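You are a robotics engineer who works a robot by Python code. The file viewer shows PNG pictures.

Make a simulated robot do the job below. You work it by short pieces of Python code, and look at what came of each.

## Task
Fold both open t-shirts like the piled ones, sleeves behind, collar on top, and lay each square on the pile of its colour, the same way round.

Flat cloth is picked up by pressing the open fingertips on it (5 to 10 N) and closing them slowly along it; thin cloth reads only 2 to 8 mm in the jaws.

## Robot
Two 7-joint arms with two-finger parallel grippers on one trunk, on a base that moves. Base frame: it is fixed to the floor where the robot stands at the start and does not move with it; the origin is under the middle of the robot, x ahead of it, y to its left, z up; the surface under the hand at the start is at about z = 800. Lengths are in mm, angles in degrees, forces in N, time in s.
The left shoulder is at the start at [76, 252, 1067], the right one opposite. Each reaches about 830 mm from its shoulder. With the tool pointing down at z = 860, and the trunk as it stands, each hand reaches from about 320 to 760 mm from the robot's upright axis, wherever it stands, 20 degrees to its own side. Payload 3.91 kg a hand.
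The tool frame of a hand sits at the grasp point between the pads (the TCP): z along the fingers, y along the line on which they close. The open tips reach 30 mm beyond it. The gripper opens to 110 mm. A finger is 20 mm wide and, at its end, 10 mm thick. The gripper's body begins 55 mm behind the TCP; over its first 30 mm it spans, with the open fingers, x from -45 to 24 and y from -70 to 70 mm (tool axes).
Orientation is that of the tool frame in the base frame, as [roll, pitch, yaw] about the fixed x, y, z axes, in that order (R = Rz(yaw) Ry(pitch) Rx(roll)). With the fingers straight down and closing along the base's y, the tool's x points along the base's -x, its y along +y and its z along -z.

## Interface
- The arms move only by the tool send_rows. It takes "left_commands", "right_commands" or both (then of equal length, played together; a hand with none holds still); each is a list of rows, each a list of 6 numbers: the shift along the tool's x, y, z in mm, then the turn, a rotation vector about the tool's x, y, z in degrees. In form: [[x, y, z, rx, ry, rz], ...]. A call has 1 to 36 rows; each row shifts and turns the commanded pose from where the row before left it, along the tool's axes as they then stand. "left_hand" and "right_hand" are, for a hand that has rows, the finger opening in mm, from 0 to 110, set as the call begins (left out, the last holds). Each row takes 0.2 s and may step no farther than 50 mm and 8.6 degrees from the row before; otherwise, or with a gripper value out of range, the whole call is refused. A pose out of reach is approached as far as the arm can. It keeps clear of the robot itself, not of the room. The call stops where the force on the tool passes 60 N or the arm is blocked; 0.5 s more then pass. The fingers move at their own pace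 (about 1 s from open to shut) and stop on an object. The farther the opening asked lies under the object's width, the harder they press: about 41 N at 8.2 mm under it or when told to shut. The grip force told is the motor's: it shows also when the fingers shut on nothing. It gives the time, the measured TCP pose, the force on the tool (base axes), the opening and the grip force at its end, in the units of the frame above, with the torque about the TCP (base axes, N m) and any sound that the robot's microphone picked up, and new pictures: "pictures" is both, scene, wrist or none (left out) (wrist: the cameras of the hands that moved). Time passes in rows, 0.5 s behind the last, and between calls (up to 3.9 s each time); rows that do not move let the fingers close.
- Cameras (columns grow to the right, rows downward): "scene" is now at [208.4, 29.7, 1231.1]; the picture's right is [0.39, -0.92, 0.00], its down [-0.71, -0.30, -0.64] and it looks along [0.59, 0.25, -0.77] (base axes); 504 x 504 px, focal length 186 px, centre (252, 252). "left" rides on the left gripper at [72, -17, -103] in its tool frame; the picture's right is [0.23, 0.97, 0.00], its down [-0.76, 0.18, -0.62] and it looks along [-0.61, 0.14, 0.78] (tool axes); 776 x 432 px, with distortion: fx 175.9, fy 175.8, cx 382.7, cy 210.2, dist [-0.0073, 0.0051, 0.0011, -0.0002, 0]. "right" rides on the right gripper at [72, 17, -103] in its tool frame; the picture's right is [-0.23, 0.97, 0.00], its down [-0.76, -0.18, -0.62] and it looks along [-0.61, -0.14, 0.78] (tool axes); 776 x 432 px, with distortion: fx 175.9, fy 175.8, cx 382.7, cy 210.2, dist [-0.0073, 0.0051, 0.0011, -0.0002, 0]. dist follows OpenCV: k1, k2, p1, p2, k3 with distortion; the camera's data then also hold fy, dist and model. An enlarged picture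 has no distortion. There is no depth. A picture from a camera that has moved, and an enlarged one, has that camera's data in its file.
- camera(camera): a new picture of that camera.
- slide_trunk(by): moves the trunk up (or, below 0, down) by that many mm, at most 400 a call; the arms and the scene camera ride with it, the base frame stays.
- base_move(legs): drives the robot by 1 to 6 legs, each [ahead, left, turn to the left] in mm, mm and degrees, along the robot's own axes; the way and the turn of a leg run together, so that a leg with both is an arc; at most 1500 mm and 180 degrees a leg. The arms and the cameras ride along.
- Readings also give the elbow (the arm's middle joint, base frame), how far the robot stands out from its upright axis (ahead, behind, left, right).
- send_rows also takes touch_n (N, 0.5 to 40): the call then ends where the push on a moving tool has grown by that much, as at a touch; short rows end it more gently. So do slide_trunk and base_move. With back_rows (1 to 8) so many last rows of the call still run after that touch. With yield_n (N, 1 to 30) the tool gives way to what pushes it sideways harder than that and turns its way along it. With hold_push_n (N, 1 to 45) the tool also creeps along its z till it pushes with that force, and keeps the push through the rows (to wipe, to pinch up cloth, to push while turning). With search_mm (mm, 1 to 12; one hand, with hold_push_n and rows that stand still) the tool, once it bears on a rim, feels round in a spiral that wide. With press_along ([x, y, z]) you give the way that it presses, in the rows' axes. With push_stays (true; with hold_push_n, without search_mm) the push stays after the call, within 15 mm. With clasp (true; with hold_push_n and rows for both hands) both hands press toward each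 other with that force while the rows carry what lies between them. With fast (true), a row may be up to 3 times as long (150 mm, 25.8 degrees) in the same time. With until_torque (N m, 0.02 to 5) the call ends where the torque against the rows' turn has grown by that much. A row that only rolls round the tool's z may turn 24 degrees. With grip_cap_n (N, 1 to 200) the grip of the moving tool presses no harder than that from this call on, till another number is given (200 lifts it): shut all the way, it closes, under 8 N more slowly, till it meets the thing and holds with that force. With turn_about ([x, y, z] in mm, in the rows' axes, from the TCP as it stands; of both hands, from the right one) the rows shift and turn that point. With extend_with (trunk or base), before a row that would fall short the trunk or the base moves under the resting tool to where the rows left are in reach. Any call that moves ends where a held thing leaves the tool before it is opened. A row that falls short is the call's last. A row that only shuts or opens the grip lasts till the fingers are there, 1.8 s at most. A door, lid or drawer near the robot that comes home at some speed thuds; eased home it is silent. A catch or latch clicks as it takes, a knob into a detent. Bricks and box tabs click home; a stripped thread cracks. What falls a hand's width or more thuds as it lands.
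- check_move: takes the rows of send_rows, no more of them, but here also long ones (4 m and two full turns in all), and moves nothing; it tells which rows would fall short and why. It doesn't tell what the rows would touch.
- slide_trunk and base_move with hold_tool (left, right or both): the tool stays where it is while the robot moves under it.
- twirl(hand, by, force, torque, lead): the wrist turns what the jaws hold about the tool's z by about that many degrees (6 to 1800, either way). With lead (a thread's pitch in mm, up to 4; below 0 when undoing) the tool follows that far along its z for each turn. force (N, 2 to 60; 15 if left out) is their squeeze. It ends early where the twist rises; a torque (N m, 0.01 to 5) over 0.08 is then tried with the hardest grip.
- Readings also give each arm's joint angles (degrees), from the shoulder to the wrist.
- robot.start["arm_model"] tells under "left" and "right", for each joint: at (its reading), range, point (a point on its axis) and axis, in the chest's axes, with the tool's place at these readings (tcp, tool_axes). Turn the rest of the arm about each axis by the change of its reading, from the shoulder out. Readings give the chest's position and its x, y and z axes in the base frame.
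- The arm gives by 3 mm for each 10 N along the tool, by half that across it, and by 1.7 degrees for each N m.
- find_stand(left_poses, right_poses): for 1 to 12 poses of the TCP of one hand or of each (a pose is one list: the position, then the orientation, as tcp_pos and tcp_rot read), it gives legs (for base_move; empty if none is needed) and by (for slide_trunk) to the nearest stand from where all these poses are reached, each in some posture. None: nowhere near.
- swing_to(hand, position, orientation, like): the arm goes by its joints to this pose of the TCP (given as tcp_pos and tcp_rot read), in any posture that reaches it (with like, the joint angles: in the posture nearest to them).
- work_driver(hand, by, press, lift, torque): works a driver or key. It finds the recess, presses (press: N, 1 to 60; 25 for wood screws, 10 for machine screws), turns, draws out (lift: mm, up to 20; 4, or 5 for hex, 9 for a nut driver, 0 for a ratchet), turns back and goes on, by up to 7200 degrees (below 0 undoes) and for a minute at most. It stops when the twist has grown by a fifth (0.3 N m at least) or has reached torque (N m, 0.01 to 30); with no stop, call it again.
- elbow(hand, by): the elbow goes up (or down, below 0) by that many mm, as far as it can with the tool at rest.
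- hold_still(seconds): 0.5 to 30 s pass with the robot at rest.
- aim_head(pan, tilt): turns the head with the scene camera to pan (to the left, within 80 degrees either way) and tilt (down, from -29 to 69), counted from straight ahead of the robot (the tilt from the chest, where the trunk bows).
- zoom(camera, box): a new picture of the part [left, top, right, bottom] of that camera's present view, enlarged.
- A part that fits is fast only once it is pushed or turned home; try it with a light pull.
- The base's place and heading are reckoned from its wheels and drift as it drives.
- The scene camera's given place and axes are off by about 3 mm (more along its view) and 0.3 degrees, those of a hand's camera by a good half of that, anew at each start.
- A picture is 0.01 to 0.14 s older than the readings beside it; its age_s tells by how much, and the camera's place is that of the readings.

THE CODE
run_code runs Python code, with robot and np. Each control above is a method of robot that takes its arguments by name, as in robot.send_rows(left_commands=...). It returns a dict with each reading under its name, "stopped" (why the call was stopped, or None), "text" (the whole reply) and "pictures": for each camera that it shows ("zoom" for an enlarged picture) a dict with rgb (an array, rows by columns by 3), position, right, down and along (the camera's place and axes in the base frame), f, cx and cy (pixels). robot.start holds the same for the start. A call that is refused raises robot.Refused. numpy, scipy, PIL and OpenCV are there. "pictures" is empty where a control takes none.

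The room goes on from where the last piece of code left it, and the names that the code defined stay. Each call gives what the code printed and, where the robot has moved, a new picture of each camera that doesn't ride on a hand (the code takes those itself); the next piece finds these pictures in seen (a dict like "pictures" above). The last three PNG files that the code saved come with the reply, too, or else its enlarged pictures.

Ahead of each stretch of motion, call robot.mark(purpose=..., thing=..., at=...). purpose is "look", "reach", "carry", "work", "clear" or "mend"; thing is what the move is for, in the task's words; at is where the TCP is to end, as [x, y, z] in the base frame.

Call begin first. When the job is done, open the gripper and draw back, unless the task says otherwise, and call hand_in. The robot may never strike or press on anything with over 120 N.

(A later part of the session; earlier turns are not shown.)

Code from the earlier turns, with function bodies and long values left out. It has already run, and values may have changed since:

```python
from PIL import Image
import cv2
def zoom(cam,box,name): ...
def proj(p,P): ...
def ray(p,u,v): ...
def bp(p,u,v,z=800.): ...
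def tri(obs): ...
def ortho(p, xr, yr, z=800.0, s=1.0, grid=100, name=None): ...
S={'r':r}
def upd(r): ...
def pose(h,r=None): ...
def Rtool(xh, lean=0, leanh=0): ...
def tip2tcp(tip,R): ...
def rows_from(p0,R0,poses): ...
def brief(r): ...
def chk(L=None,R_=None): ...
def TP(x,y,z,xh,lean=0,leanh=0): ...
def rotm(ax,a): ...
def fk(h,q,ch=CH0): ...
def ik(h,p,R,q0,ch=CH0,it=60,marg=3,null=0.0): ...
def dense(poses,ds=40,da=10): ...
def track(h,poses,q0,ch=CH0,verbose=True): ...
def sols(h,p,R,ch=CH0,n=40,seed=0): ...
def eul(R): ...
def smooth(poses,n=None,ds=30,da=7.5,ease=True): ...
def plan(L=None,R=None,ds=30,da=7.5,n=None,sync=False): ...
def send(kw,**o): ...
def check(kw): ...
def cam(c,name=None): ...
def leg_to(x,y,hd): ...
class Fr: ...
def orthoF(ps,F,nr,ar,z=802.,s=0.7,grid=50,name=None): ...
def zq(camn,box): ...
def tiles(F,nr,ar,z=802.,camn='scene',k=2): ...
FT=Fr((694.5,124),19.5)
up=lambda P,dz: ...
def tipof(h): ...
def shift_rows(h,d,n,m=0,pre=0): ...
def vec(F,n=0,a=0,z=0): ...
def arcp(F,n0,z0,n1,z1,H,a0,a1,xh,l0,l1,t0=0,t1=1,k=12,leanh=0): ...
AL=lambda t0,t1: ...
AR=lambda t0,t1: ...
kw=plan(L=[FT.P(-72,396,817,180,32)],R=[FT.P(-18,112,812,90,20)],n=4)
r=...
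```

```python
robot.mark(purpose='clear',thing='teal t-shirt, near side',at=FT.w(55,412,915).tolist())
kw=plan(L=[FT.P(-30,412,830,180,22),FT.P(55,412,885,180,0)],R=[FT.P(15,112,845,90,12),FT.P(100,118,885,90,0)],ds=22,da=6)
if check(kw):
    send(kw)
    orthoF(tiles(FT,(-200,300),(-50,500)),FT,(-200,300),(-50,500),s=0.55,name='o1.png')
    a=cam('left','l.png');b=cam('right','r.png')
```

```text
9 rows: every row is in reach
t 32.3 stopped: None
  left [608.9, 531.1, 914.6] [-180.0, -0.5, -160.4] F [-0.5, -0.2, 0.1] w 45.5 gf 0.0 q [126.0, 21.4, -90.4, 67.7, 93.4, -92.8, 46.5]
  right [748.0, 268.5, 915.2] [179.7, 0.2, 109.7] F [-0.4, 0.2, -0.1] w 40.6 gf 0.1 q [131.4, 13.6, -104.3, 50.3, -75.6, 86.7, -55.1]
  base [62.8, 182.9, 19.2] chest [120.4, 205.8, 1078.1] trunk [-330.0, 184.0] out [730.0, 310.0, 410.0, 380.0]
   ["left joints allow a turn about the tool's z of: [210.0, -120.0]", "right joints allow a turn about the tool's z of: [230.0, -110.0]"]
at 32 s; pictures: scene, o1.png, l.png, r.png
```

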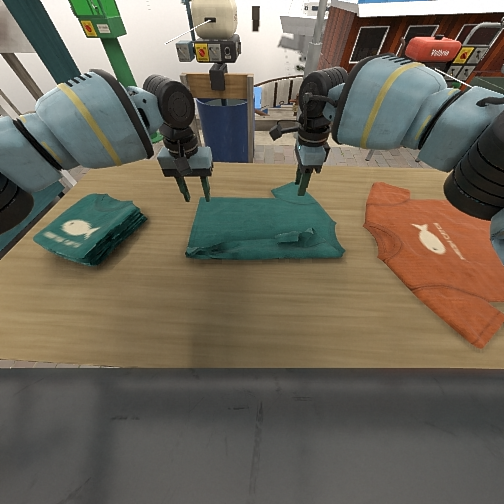

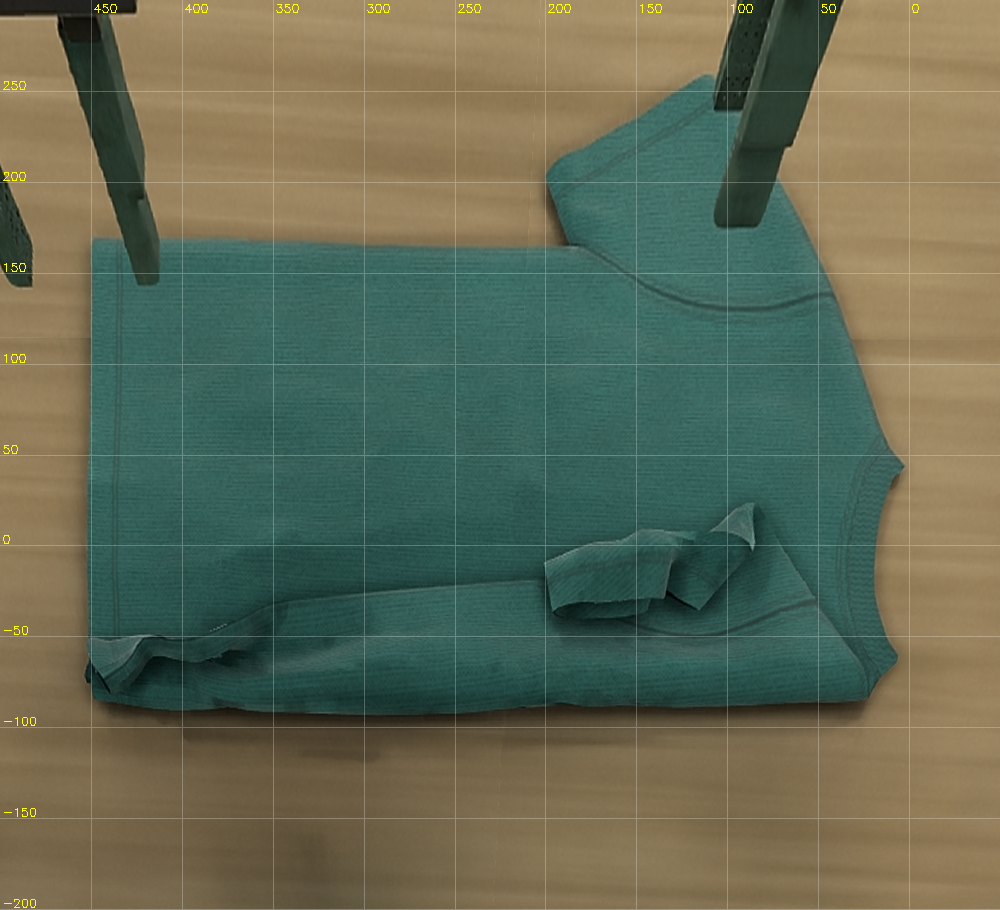

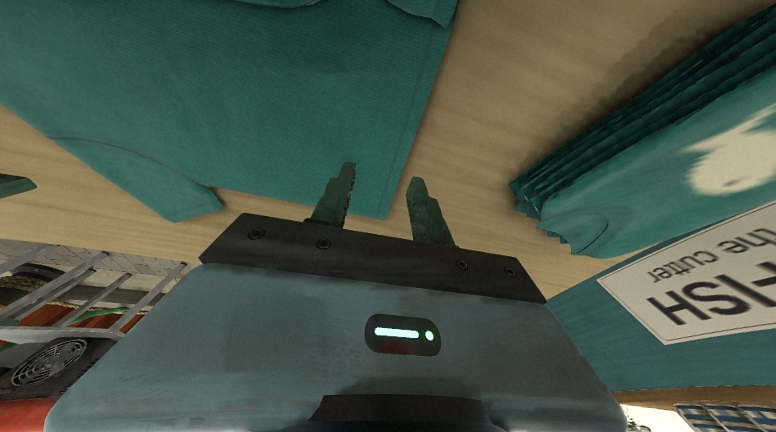

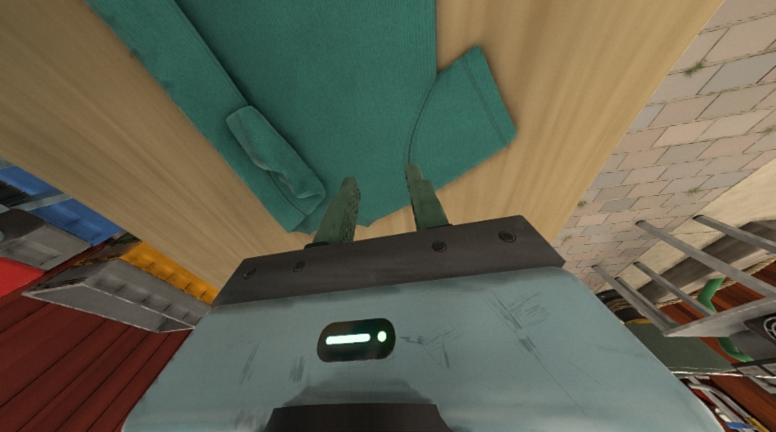

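```python
robot.mark(purpose='reach',thing='teal t-shirt, far hem corner and sleeve',at=FT.w(222,108,842).tolist())
r=upd(robot.base_move(legs=[[95,0,0]]));brief(r)
orthoF(tiles(FT,(-120,300),(-50,500)),FT,(-120,300),(-50,500),s=0.6,name='o1.png')
orthoF(tiles(FT,(100,220),(330,500),camn='left',k=1),FT,(-120,300),(200,520),s=0.6,name='o2.png')
orthoF(tiles(FT,(100,300),(0,250),camn='right',k=1),FT,(-120,300),(-50,300),s=0.6,name='o3.png');
for h in('left','right'): print(h,FT.l(tipof(h)),tipof(h)[2])
```

```text
t 33.7 stopped: None
  left [699.3, 560.8, 914.2] [180.0, -0.5, -160.6] F [-0.4, -0.1, 0.2] w 45.5 gf 0.1 q [126.0, 21.3, -90.4, 67.6, 93.4, -92.8, 46.5]
  right [837.7, 298.3, 914.9] [179.7, 0.2, 109.5] F [-0.4, 0.1, -0.4] w 40.6 gf 0.0 q [131.4, 13.6, -104.3, 50.2, -75.6, 86.7, -55.1]
  base [152.2, 217.0, 19.3] chest [210.1, 237.0, 1078.0] trunk [-331.0, 184.0] out [730.0, 310.0, 410.0, 380.0]
left [150.07 410.14] 884.2011423080749
right [193.33 116.4 ] 884.9005940003381
at 34 s; pictures: scene, o1.png, o2.png, o3.png
```

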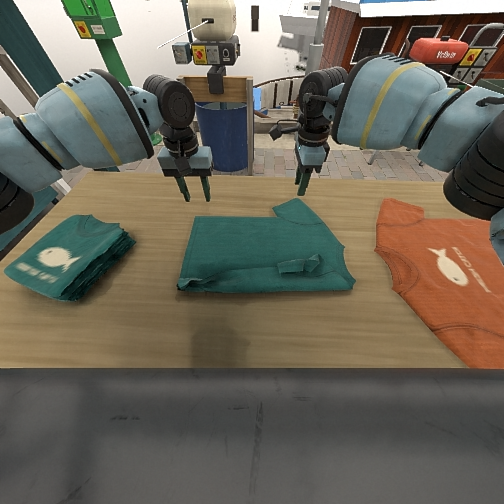

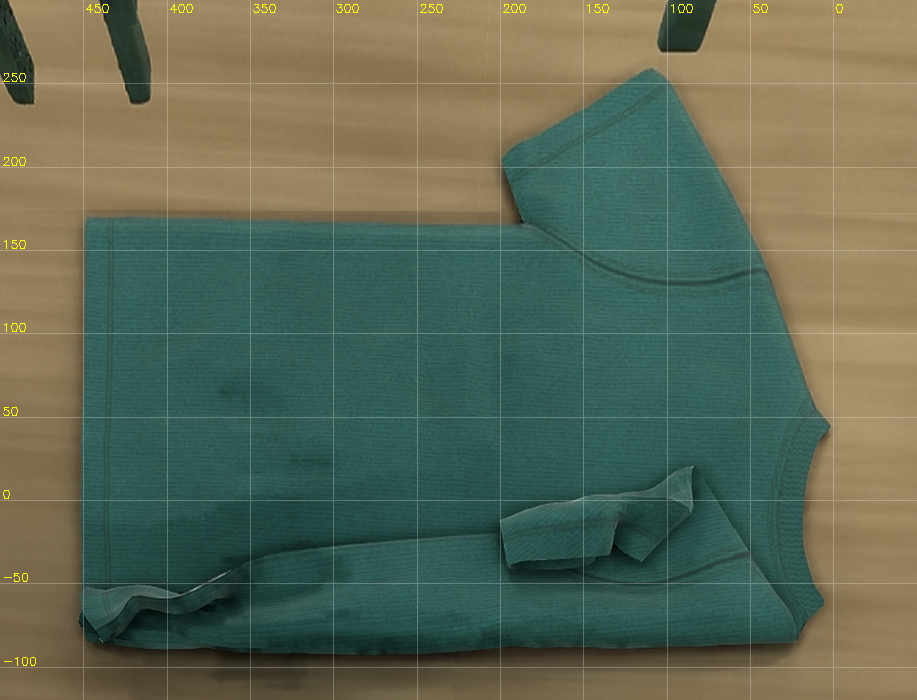

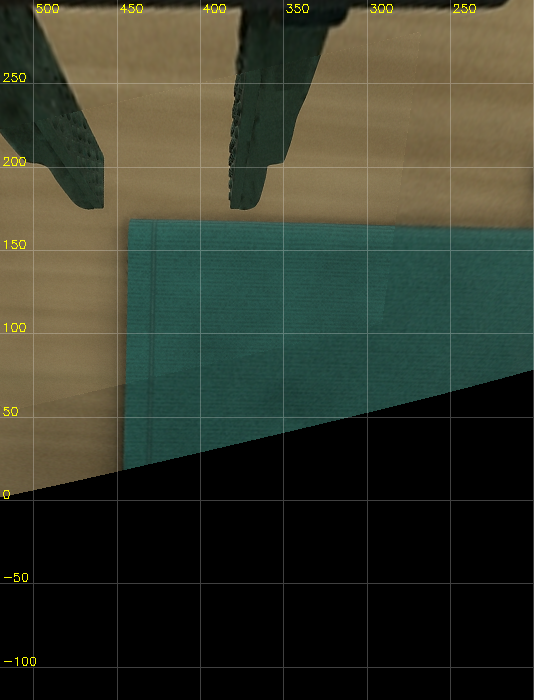

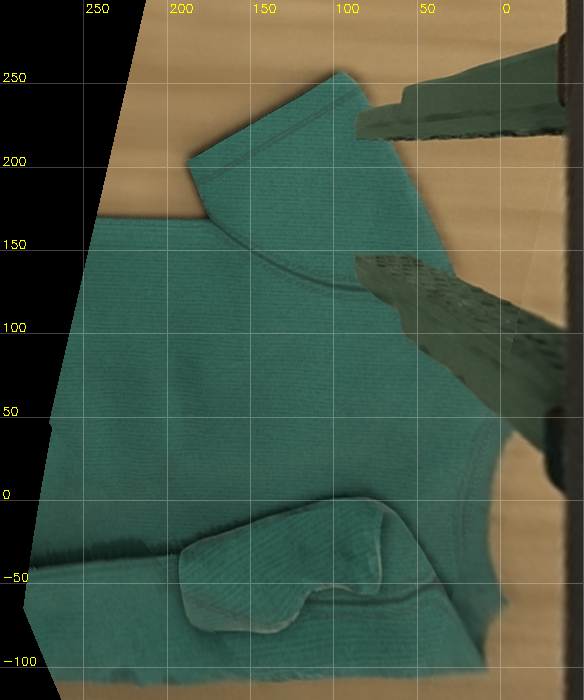

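```python
robot.mark(purpose='mend',thing='teal t-shirt, stroke the turned-back cuff and hem edge flat',at=FT.w(70,130,843).tolist())
Lp=[FT.P(-60,410,870,180),FT.P(-98,410,840,180),FT.P(-95,410,815,180)]
Rp=[FT.P(-40,130,875,170),FT.P(-84,130,845,180),FT.P(-82,130,815,180)]
kw=plan(L=Lp,R=Rp,ds=35,da=8)
if check(kw):
    send(kw,left_hand=30,right_hand=46)
    za=zoom('left',[260,80,520,240],'z1.png');zb=zoom('right',[250,80,510,240],'z2.png')
```

```text
15 rows: every row is in reach
t 37.1 stopped: None
  left [467.9, 479.0, 845.1] [-180.0, -0.1, -160.5] F [-0.7, 0.1, 0.2] w 31.1 gf 0.0 q [119.1, 41.2, -93.8, 129.6, 85.0, -87.0, 88.7]
  right [573.4, 219.1, 845.5] [179.8, 0.1, -160.4] F [-0.2, -0.1, 0.1] w 45.5 gf 0.1 q [130.1, 38.4, -105.5, 126.6, -91.1, 77.7, -92.9]
  base [152.5, 217.1, 19.3] chest [209.6, 237.1, 1079.3] trunk [-331.0, 184.0] out [450.0, 310.0, 510.0, 500.0]
   ["left joints allow a turn about the tool's z of: [260.0, -80.0]", "right joints allow a turn about the tool's z of: [260.0, -80.0]"]
z1.png (436, 776, 3) {'position': array([404.2, 438.8, 948. ]), 'right': array([-0.54,  0.84,  0.  ]), 'down': array([0.66, 0.42, 0.62]), 'along': array([ 0.52,  0.34, -0.78]), 'f': 477.3, 'cx': 367.9, 'cy': 355.1, 'age_s': 0.022}
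z2.png (436, 776, 3) {'position': array([499.4, 209.9, 948.7]), 'right': array([-0.11,  0.99,  0.  ]), 'down': array([0.78, 0.09, 0.62]), 'along': array([ 0.62,  0.07, -0.78]), 'f': 477.1, 'cx': 395.0, 'cy': 355.2, 'age_s': 0.022}
at 37 s; pictures: scene, z1.png, z2.png
```

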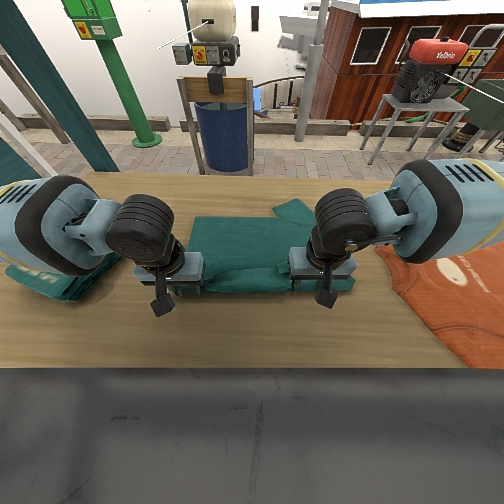

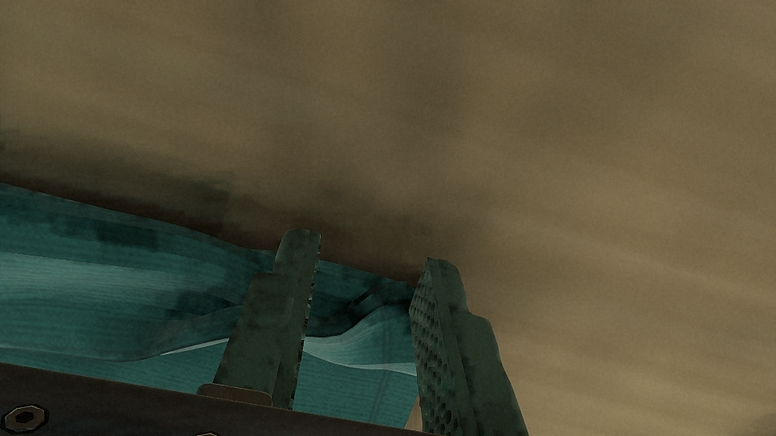

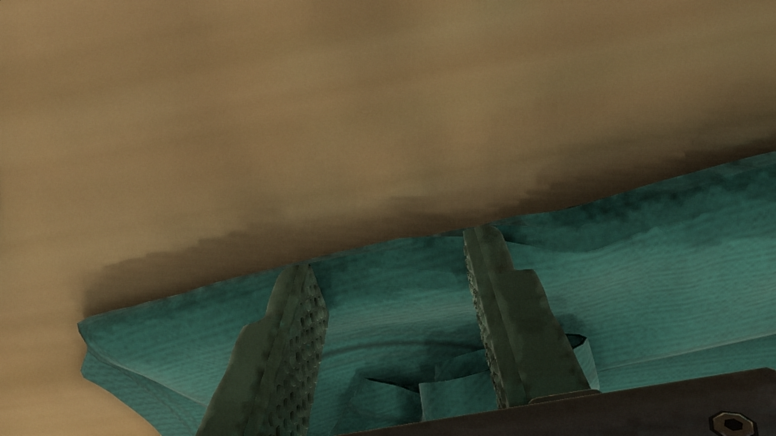

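```python
Lp=[FT.P(-60,410,815,180),FT.P(-15,410,814,180),FT.P(40,415,840,180)]
Rp=[FT.P(-30,130,815,180),FT.P(55,130,813,180),FT.P(110,125,845,180)]
kw=plan(L=Lp,R=Rp,ds=16,da=8)
if check(kw):
    send(kw)
    orthoF(tiles(FT,(-120,300),(-50,500)),FT,(-120,300),(-50,500),s=0.6,name='o1.png')
    a=cam('left','l.png');b=cam('right','r.png')
```

```text
15 rows: every row is in reach
t 40.4 stopped: None
  left [593.3, 529.1, 871.1] [179.9, 0.2, -160.6] F [-0.6, -0.1, 0.3] w 30.4 gf 0.0 q [122.6, 34.9, -92.2, 101.2, 90.1, -88.1, 66.4]
  right [756.7, 278.0, 874.2] [-179.5, -0.2, -160.5] F [-0.2, -0.1, -0.4] w 45.5 gf 0.0 q [128.6, 25.8, -101.2, 81.1, -82.8, 83.4, -126.1]
  base [152.5, 217.1, 19.3] chest [209.7, 237.1, 1079.0] trunk [-331.0, 184.0] out [640.0, 310.0, 480.0, 440.0]
   ["left joints allow a turn about the tool's z of: [230.0, -100.0]", "right joints allow a turn about the tool's z of: [300.0, -40.0]"]
at 40 s; pictures: scene, o1.png, l.png, r.png
```

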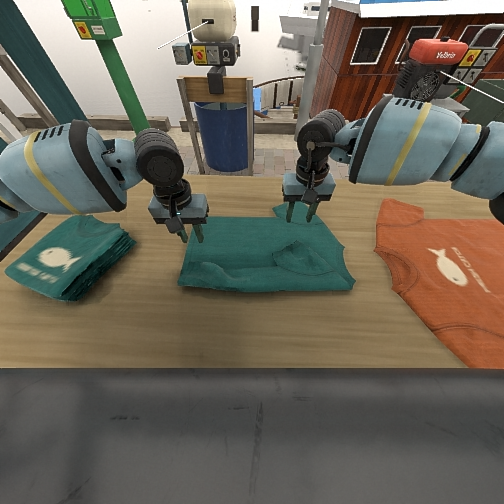

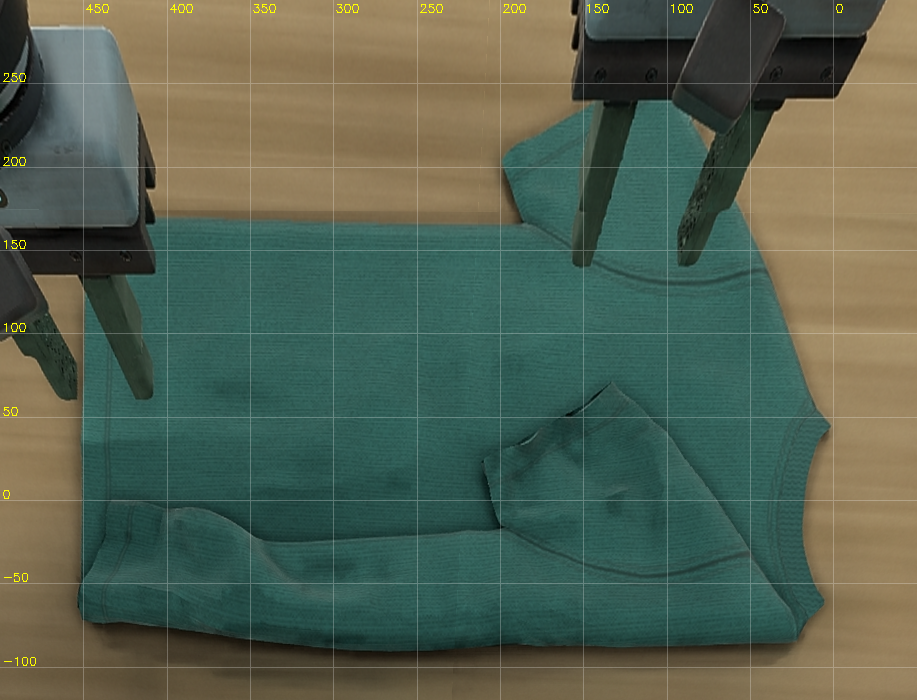

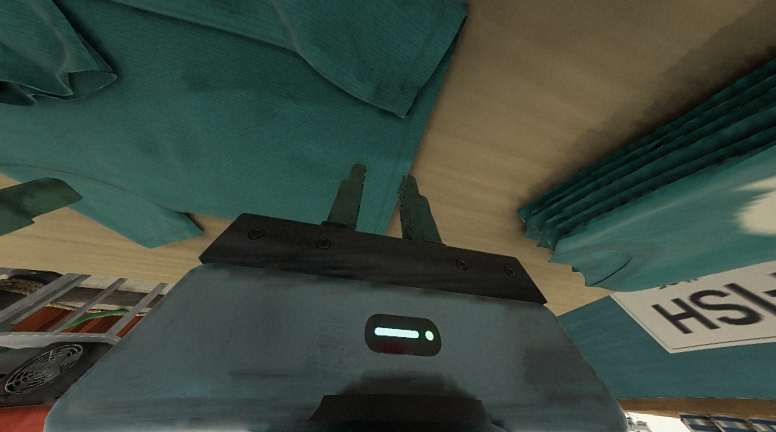

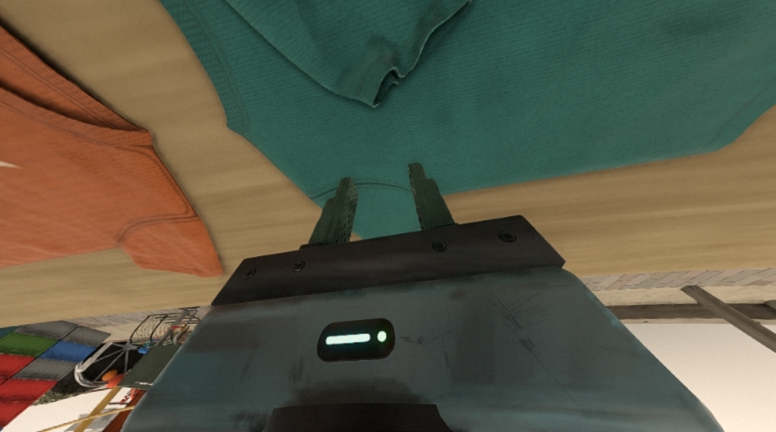

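```python
gL=FT.P(154,408,810,180); gR=FT.P(217,113,811,185)
robot.mark(purpose='reach',thing='teal t-shirt, far hem corner and sleeve',at=gR[0].tolist())
kw=plan(L=[FT.P(135,408,835,180),gL],R=[FT.P(200,115,838,185),gR],ds=25)
if check(kw):
    send(kw,left_hand=40,right_hand=36)
    a=cam('left');b=cam('right')
    def foot(im,F,nr,ar,s,h):
        p,R=pose(h);w=S['r'][h+'_grip_width']/2
        for sg in(1,-1):
            q=[F.l(p+R.apply([x,sg*y,30])) for x,y in((-10,w),(10,w),(10,w+10),(-10,w+10))]
            cv2.polylines(im,[np.int32([[(ar[1]-v[1])/s,(nr[1]-v[0])/s] for v in q])],True,(255,0,255),1)
        return im
    def hover(F,name='o1.png',z=802,rad=90):
        ims=[]
        for h in('left','right'):
            c=F.l(tipof(h));nr=(c[0]-rad,c[0]+rad);ar=(c[1]-rad,c[1]+rad)
            im=orthoF(tiles(F,nr,ar,z=z,camn=h,k=1),F,nr,ar,z=z,s=rad/225,grid=20)
            ims.append(foot(im,F,nr,ar,rad/225,h)[:450,:450]);print(h,c,tipof(h)[2])
        Image.fromarray(np.hstack(ims)).save(name)
    hover(FT)
```

```text
8 rows: every row is in reach
t 42.5 stopped: None
  left [703.6, 559.4, 840.0] [-180.0, 0.0, -160.7] F [-0.3, -0.4, 0.2] w 40.2 gf 0.0 q [119.4, 20.6, -92.6, 66.6, 89.3, -85.9, 46.1]
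  right [860.9, 303.4, 841.5] [179.7, 0.0, -155.7] F [-0.3, 0.5, -0.5] w 35.7 gf 0.1 q [121.2, 7.5, -99.3, 34.8, -82.4, 84.0, -158.0]
  base [152.5, 217.1, 19.3] chest [209.6, 236.9, 1078.8] trunk [-331.0, 184.0] out [750.0, 310.0, 410.0, 330.0]
   ["left joints allow a turn about the tool's z of: [210.0, -120.0]", "right joints allow a turn about the tool's z of: [330.0, -10.0]"]
left [153.92 407.39] 810.0
right [216.73 113.72] 811.5004112325772
at 42 s; pictures: scene, o1.png
```

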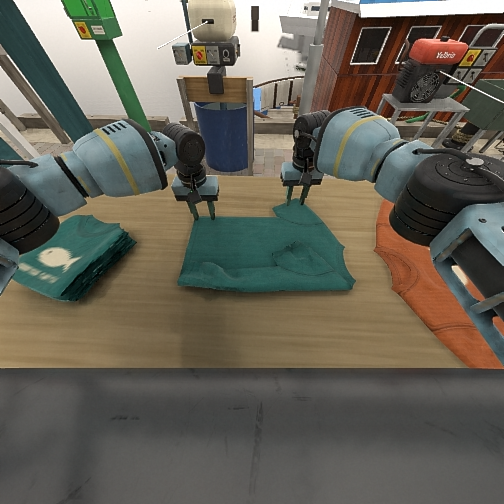

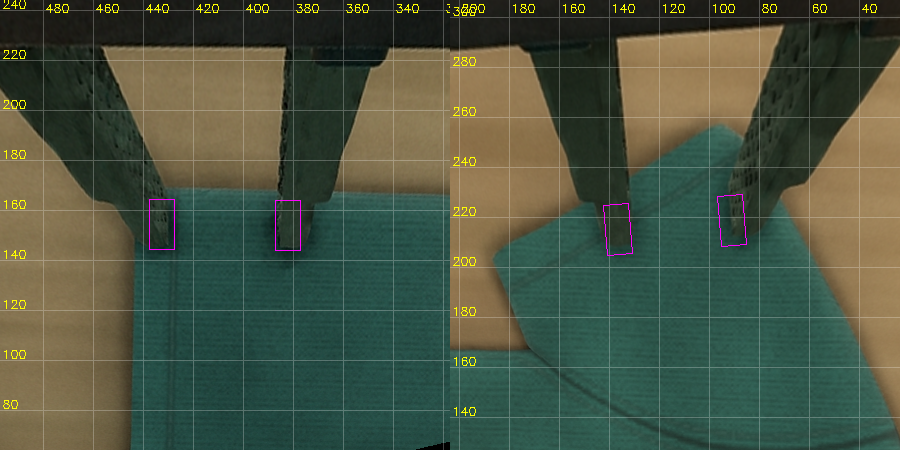

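```python
def press(dL=(0,0,-4),dR=(0,0,-4),n=5,f=7):
    kw={}
    if dL is not None: kw['left_commands']=shift_rows('left',dL,2,n)
    if dR is not None: kw['right_commands']=shift_rows('right',dR,2,n)
    r=upd(robot.send_rows(**kw,hold_push_n=f));brief(r);return r
def pinch(dL=(0,0,0),dR=(0,0,0),f=7,cap=30):
    kw={}
    if dL is not None: kw.update(left_commands=shift_rows('left',dL,5,3),left_hand=0)
    if dR is not None: kw.update(right_commands=shift_rows('right',dR,5,3),right_hand=0)
    r=upd(robot.send_rows(**kw,hold_push_n=f,grip_cap_n=cap));brief(r);return r
def tips(F):
    for h in('left','right'): print(h,F.l(tipof(h)),round(tipof(h)[2],1))
def wz():
    zl=zq('left',[260,80,520,240]);zr=zq('right',[250,80,510,240])
    Image.fromarray(np.vstack([zl['rgb'],zr['rgb']])).save('w.png');return zl,zr
r=press()
if min(r['left_wrist_force'][2],r['right_wrist_force'][2])>4:
    robot.mark(purpose='work',thing='teal t-shirt, pinch far hem corner and sleeve',at=FT.w(217,113,831).tolist())
    pinch(vec(FT,0,-15,0),(0,0,0))
tips(FT);wz();
```

```text
t 44.1 stopped: None
  left [703.2, 559.3, 831.8] [179.8, 0.2, -160.6] F [0.2, 0.3, 5.7] w 40.2 gf 0.1 q [118.5, 20.4, -92.7, 66.3, 88.5, -85.2, 46.1]
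  right [861.0, 302.9, 829.1] [179.9, 0.2, -155.7] F [0.0, -0.3, 7.9] w 35.3 gf 0.0 q [120.0, 7.1, -99.5, 34.1, -82.9, 82.8, -158.3]
  base [152.5, 217.1, 19.3] chest [208.6, 236.8, 1078.7] trunk [-331.0, 184.0] out [740.0, 310.0, 410.0, 330.0]
   ["left joints allow a turn about the tool's z of: [210.0, -120.0]", "right joints allow a turn about the tool's z of: [330.0, -10.0]"]
t 46.3 stopped: None
  left [708.2, 546.2, 831.7] [180.0, 0.1, -160.2] F [-1.3, 1.4, 7.6] w 4.2 gf 26.5 q [118.3, 18.5, -92.3, 65.0, 88.3, -85.4, 47.2]
  right [860.4, 303.8, 829.3] [179.6, 0.2, -155.6] F [-0.3, 0.5, 7.1] w 3.5 gf 25.8 q [120.0, 7.2, -99.4, 34.2, -82.8, 82.8, -158.4]
  base [152.5, 217.1, 19.3] chest [208.5, 237.0, 1078.7] trunk [-331.0, 184.0] out [740.0, 310.0, 400.0, 330.0]
   ["left joints allow a turn about the tool's z of: [210.0, -120.0]", "right joints allow a turn about the tool's z of: [330.0, -10.0]"]
left [153.9  393.41] 801.7
right [216.49 114.33] 799.3
at 46 s; pictures: scene, w.png
```

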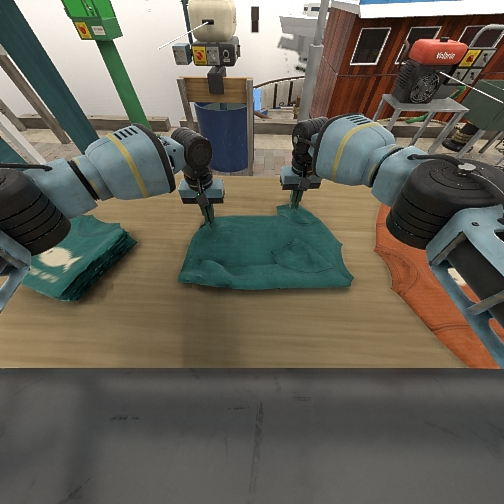

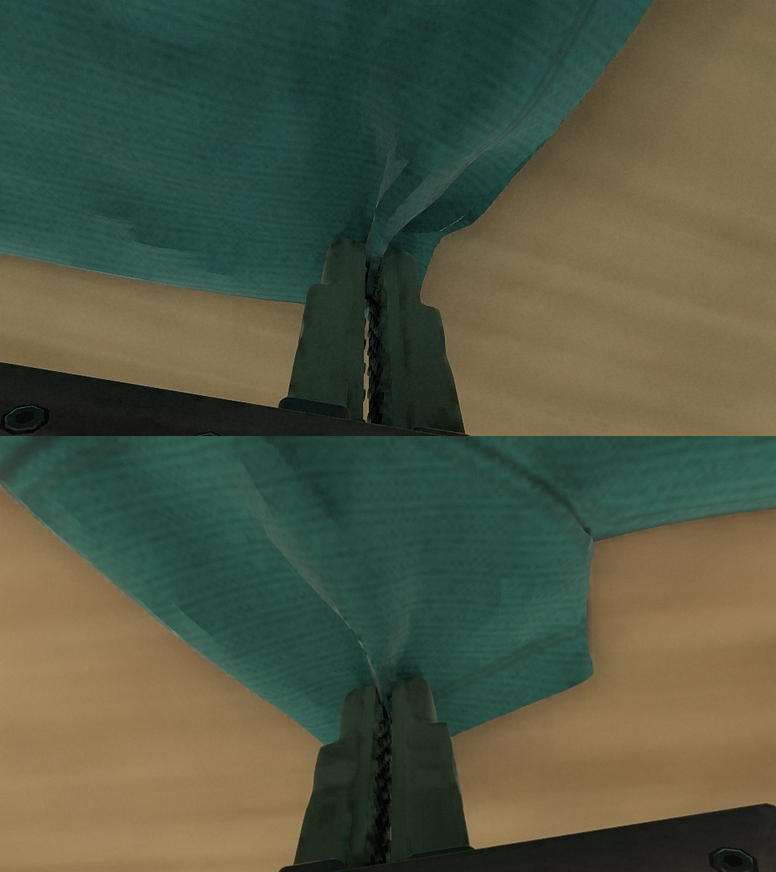

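```python
orthoF(tiles(FT,(-120,300),(-50,500)),FT,(-120,300),(-50,500),s=0.6,name='o1.png');
```

```text
at 46 s; pictures: o1.png
```

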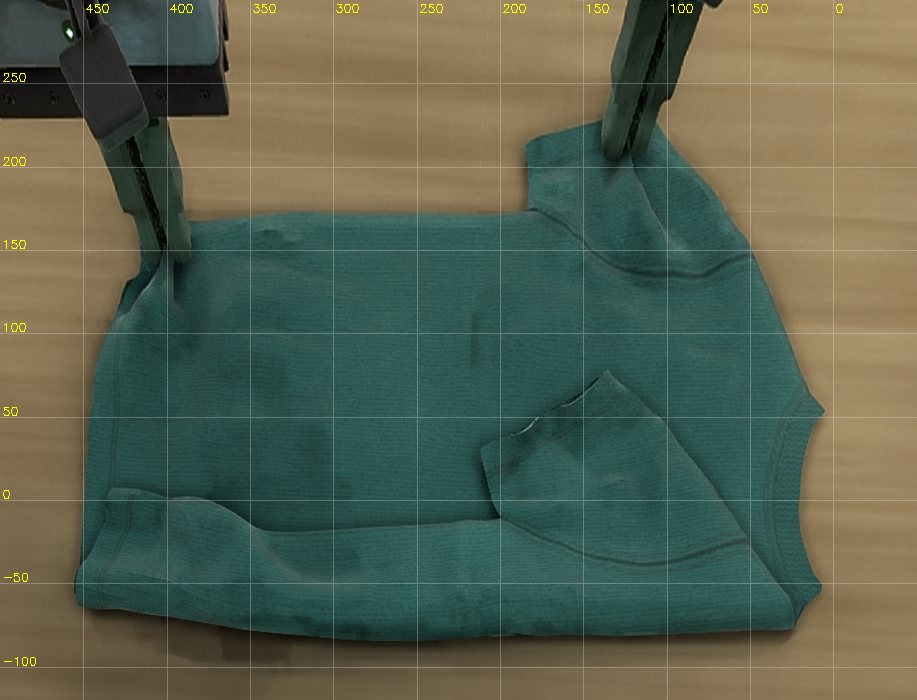

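```python
AL=lambda t0,t1:arcp(FT,154,802,84,823,28,393,397,180,0,-40,t0,t1)
AR=lambda t0,t1:arcp(FT,216,800,30,826,78,114,114,185,0,-38,t0,t1)
robot.mark(purpose='work',thing='teal t-shirt, fold far side and sleeve onto the back',at=AR(0,1)[-1][0].tolist())
kw=plan(L=AL(0,1),R=AR(0,1),ds=17,da=5)
if check(kw):
    send(kw)
    a=cam('left','l.png');b=cam('right','r.png')
    orthoF(tiles(FT,(-120,300),(-50,500)),FT,(-120,300),(-50,500),s=0.6,name='o1.png')
```

```text
19 rows: every row is in reach
t 50.6 stopped: None
  left [623.0, 519.1, 842.3] [-179.5, 39.6, -160.2] F [0.0, -1.0, 0.3] w 4.2 gf 27.1 q [118.6, 36.7, -100.9, 119.6, 40.9, -78.4, 92.1]
  right [668.0, 234.9, 846.3] [-176.0, 37.8, -154.0] F [-0.4, 0.8, 0.5] w 3.5 gf 25.5 q [127.7, 40.8, -111.1, 130.8, -137.1, 77.6, -85.1]
  base [152.5, 217.1, 19.3] chest [209.6, 237.1, 1078.4] trunk [-331.0, 184.0] out [570.0, 310.0, 490.0, 520.0]
   ["left joints allow a turn about the tool's z of: [300.0, -160.0]", "right joints allow a turn about the tool's z of: [300.0, -110.0]"]
at 51 s; pictures: scene, l.png, r.png, o1.png
```

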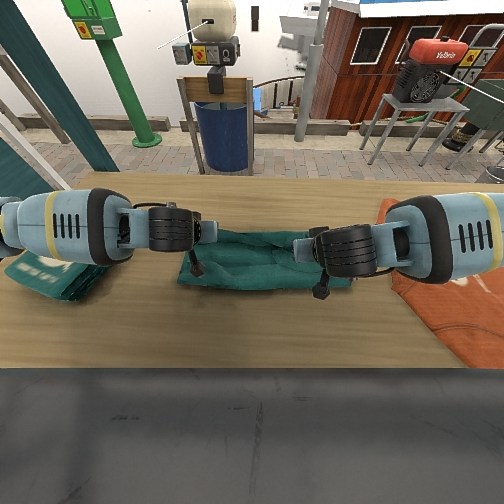

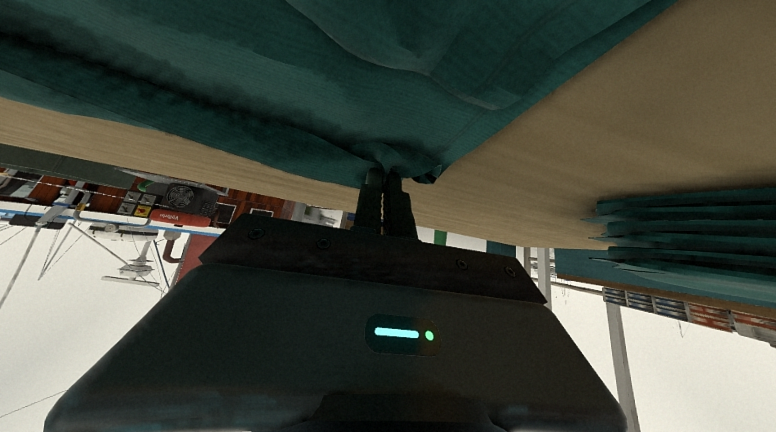

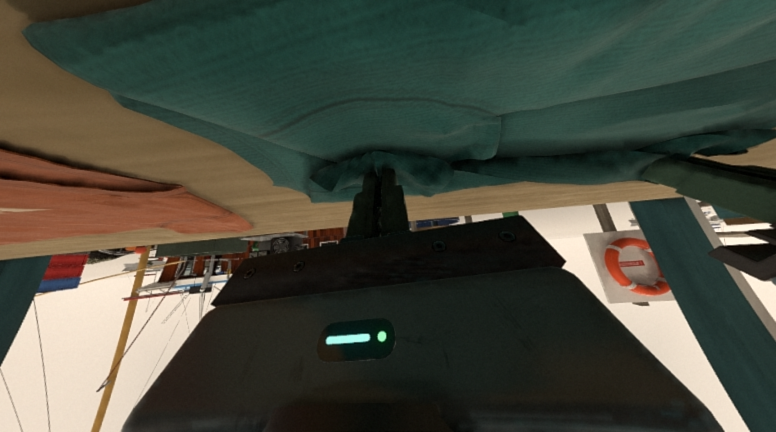

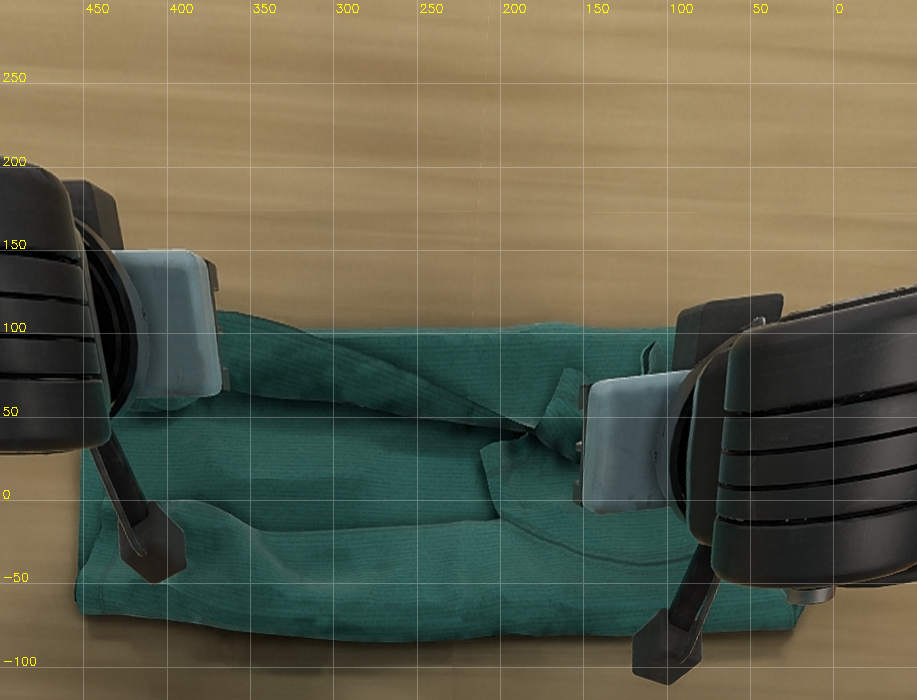

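```python
robot.mark(purpose='work',thing='teal t-shirt, let go and stroke the far flap flat',at=FT.w(-50,125,850).tolist())
r=upd(robot.send_rows(left_commands=shift_rows('left',vec(FT,-3,10,2),3,0),right_commands=shift_rows('right',vec(FT,-3,5,2),3,0),left_hand=34,right_hand=46))
kw=plan(L=[FT.P(70,407,848,180,-25),FT.P(100,405,862,180,-10),FT.P(135,402,850,180,0)],R=[FT.P(18,119,852,183,-25),FT.P(60,122,868,180,-10),FT.P(112,125,852,180,0)],ds=22,da=6)
if check(kw):
    send(kw)
    a=cam('left','l.png');b=cam('right','r.png')
    orthoF(tiles(FT,(-120,200),(-50,500)),FT,(-120,200),(-50,500),s=0.6,name='o1.png')
```

```text
10 rows: every row is in reach
t 54.1 stopped: None
  left [686.9, 548.2, 881.0] [-179.6, 0.1, -160.5] F [-0.6, -0.2, 0.4] w 33.9 gf 0.0 q [123.0, 23.1, -91.4, 73.7, 91.4, -89.0, 50.7]
  right [757.1, 279.9, 882.0] [179.9, 0.0, -160.3] F [-0.4, 0.1, -0.2] w 45.8 gf 0.1 q [128.6, 25.9, -99.9, 80.9, -82.9, 84.1, -126.3]
  base [152.5, 217.1, 19.3] chest [209.5, 237.0, 1078.9] trunk [-331.0, 184.0] out [660.0, 310.0, 420.0, 440.0]
   ["left joints allow a turn about the tool's z of: [220.0, -120.0]", "right joints allow a turn about the tool's z of: [300.0, -40.0]"]
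at 54 s; pictures: scene, l.png, r.png, o1.png
```

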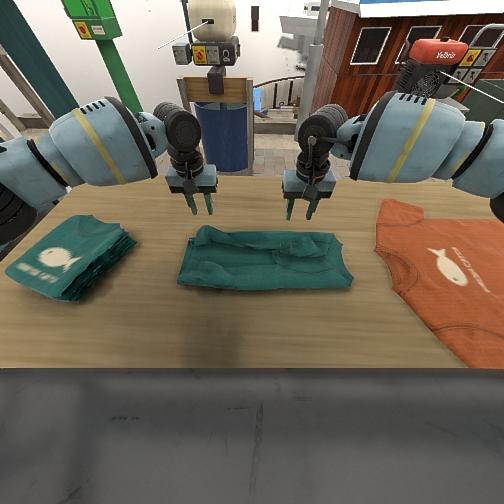

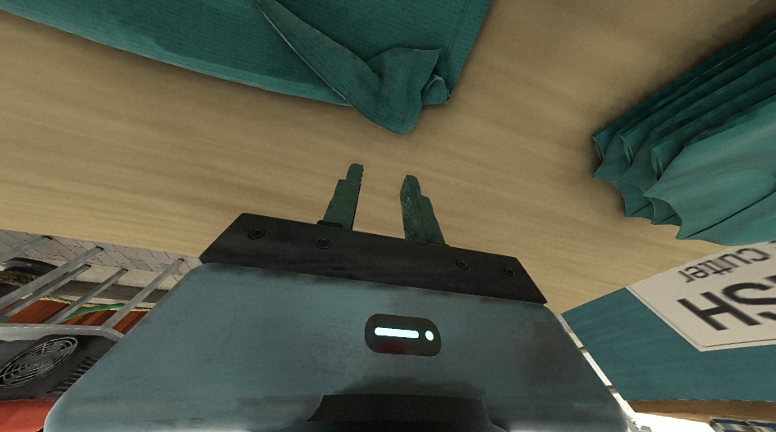

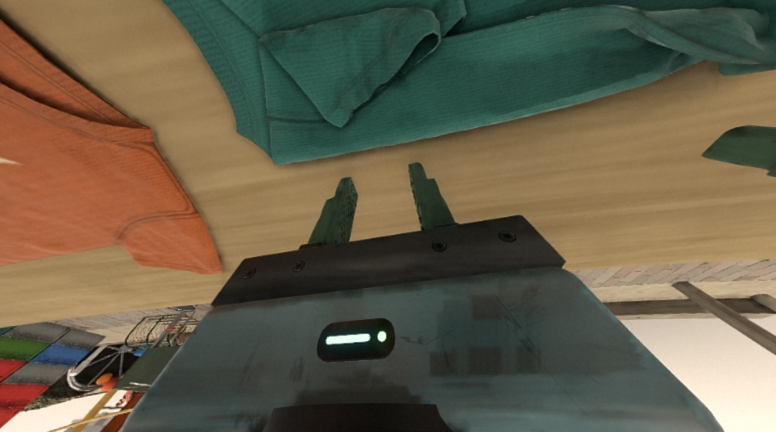

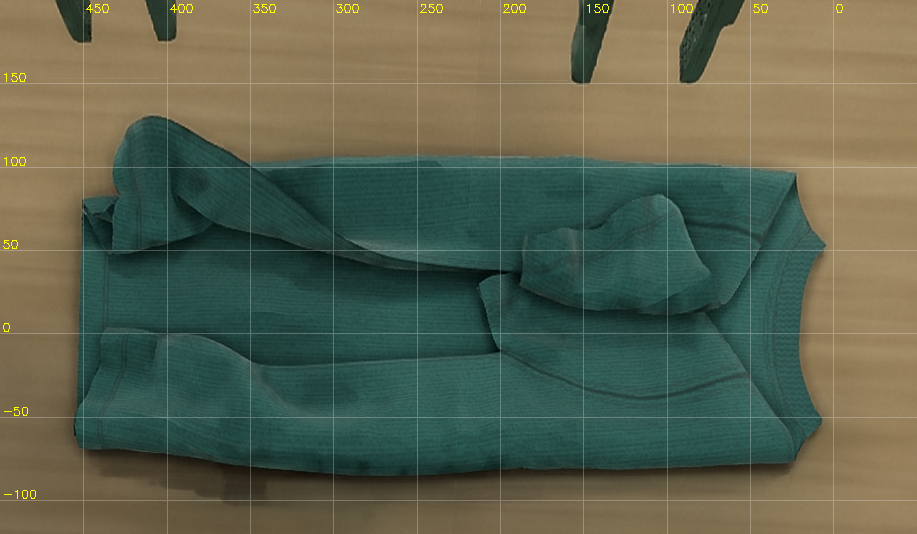

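```python
ps=cam('scene')
def tri2(F,n,a_,p,u,v,ps=None):
    ps=ps or cam('scene');uv=proj(ps,F.w(n,a_,802));X,e=tri([(ps,*uv),(p,u,v)]);return F.l(X).round(0),round(X[2]),e
print('hem tab',tri2(FT,130,408,a,404,134,ps))
print('hem corner',tri2(FT,48,434,a,441,49,ps))
print('hem fold corner',tri2(FT,81,450,a,447,103,ps))
print('cuff tip',tri2(FT,83,103,b,340,127,ps))
print('cuff low',tri2(FT,60,186,b,440,38,ps))
print('shoulder fold',tri2(FT,97,23,b,273,164,ps))
print('collar tip',tri2(FT,53,5,b,236,130,ps))
za=zoom('left',[260,0,520,146],'z1.png');zb=zoom('right',[230,0,530,170],'z2.png')
```

```text
hem tab (array([ 97., 404.]), 836, [array([-2.5,  0.2]), array([-8.9, -0.3])])
hem corner (array([ 39., 426.]), 814, [array([ 1.2, -0. ]), array([4.6, 0.1])])
hem fold corner (array([ 69., 442.]), 816, [array([0.5, 0. ]), array([1.6, 0.3])])
cuff tip (array([ 69., 103.]), 819, [array([ 2.2, -0. ]), array([ 6.9, -0.7])])
cuff low (array([ 33., 187.]), 831, [array([2. , 1.1]), array([8.9, 3.1])])
shoulder fold (array([82., 30.]), 824, [array([ 1.8, -1.1]), array([ 4.9, -3.5])])
collar tip (array([49.,  6.]), 811, [array([ 1.5, -0.9]), array([ 4.4, -2.7])])
z1.png (436, 776, 3) {'position': array([622.9, 508.3, 983.6]), 'right': array([-0.54,  0.84, -0.01]), 'down': array([0.66, 0.43, 0.62]), 'along': array([ 0.53,  0.33, -0.78]), 'f': 522.8, 'cx': 366.0, 'cy': 627.3, 'age_s': 0.044}
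z2.png (436, 776, 3) {'position': array([683.4, 271. , 985.5]), 'right': array([-0.12,  0.99,  0.  ]), 'down': array([0.78, 0.09, 0.62]), 'along': array([ 0.62,  0.07, -0.78]), 'f': 449.2, 'cx': 394.6, 'cy': 538.9, 'age_s': 0.045}
at 54 s; pictures: z1.png, z2.png
```

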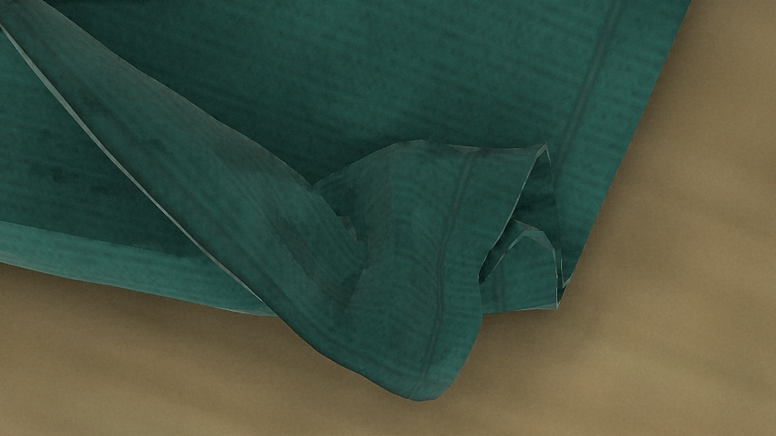

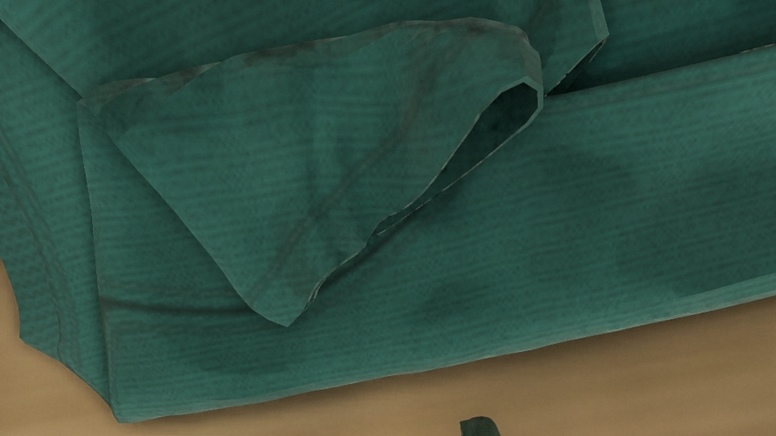

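```python
Lp=[FT.P(130,400,826,180),FT.P(115,399,819,180),FT.P(60,399,818,180),FT.P(15,399,818,180),FT.P(-15,402,850,180)]
Rp=[FT.P(102,122,824,180),FT.P(88,122,815,180),FT.P(40,122,817,180),FT.P(0,122,820,180),FT.P(-50,122,819,180),FT.P(-75,125,850,180)]
kw=plan(L=Lp,R=Rp,ds=15,da=8)
if check(kw):
    send(kw,left_hand=27)
    orthoF(tiles(FT,(-120,200),(-50,500)),FT,(-120,200),(-50,500),s=0.6,name='o1.png')
    a=cam('left','l.png');b=cam('right','r.png')
```

```text
17 rows: every row is in reach
t 57.9 stopped: None
  left [546.4, 498.3, 879.5] [179.9, 0.1, -160.5] F [-0.4, -0.1, -0.1] w 26.9 gf 0.1 q [124.0, 36.6, -92.1, 112.9, 91.1, -88.6, 76.5]
  right [582.3, 217.1, 880.6] [-179.8, 0.0, -160.8] F [-0.4, 0.1, 0.2] w 45.8 gf 0.1 q [133.1, 39.5, -101.9, 125.6, -85.6, 81.4, -95.0]
  base [152.5, 217.1, 19.3] chest [209.6, 237.0, 1078.3] trunk [-331.0, 184.0] out [510.0, 310.0, 490.0, 510.0]
   ["left joints allow a turn about the tool's z of: [240.0, -90.0]", "right joints allow a turn about the tool's z of: [270.0, -70.0]"]
at 58 s; pictures: scene, o1.png, l.png, r.png
```

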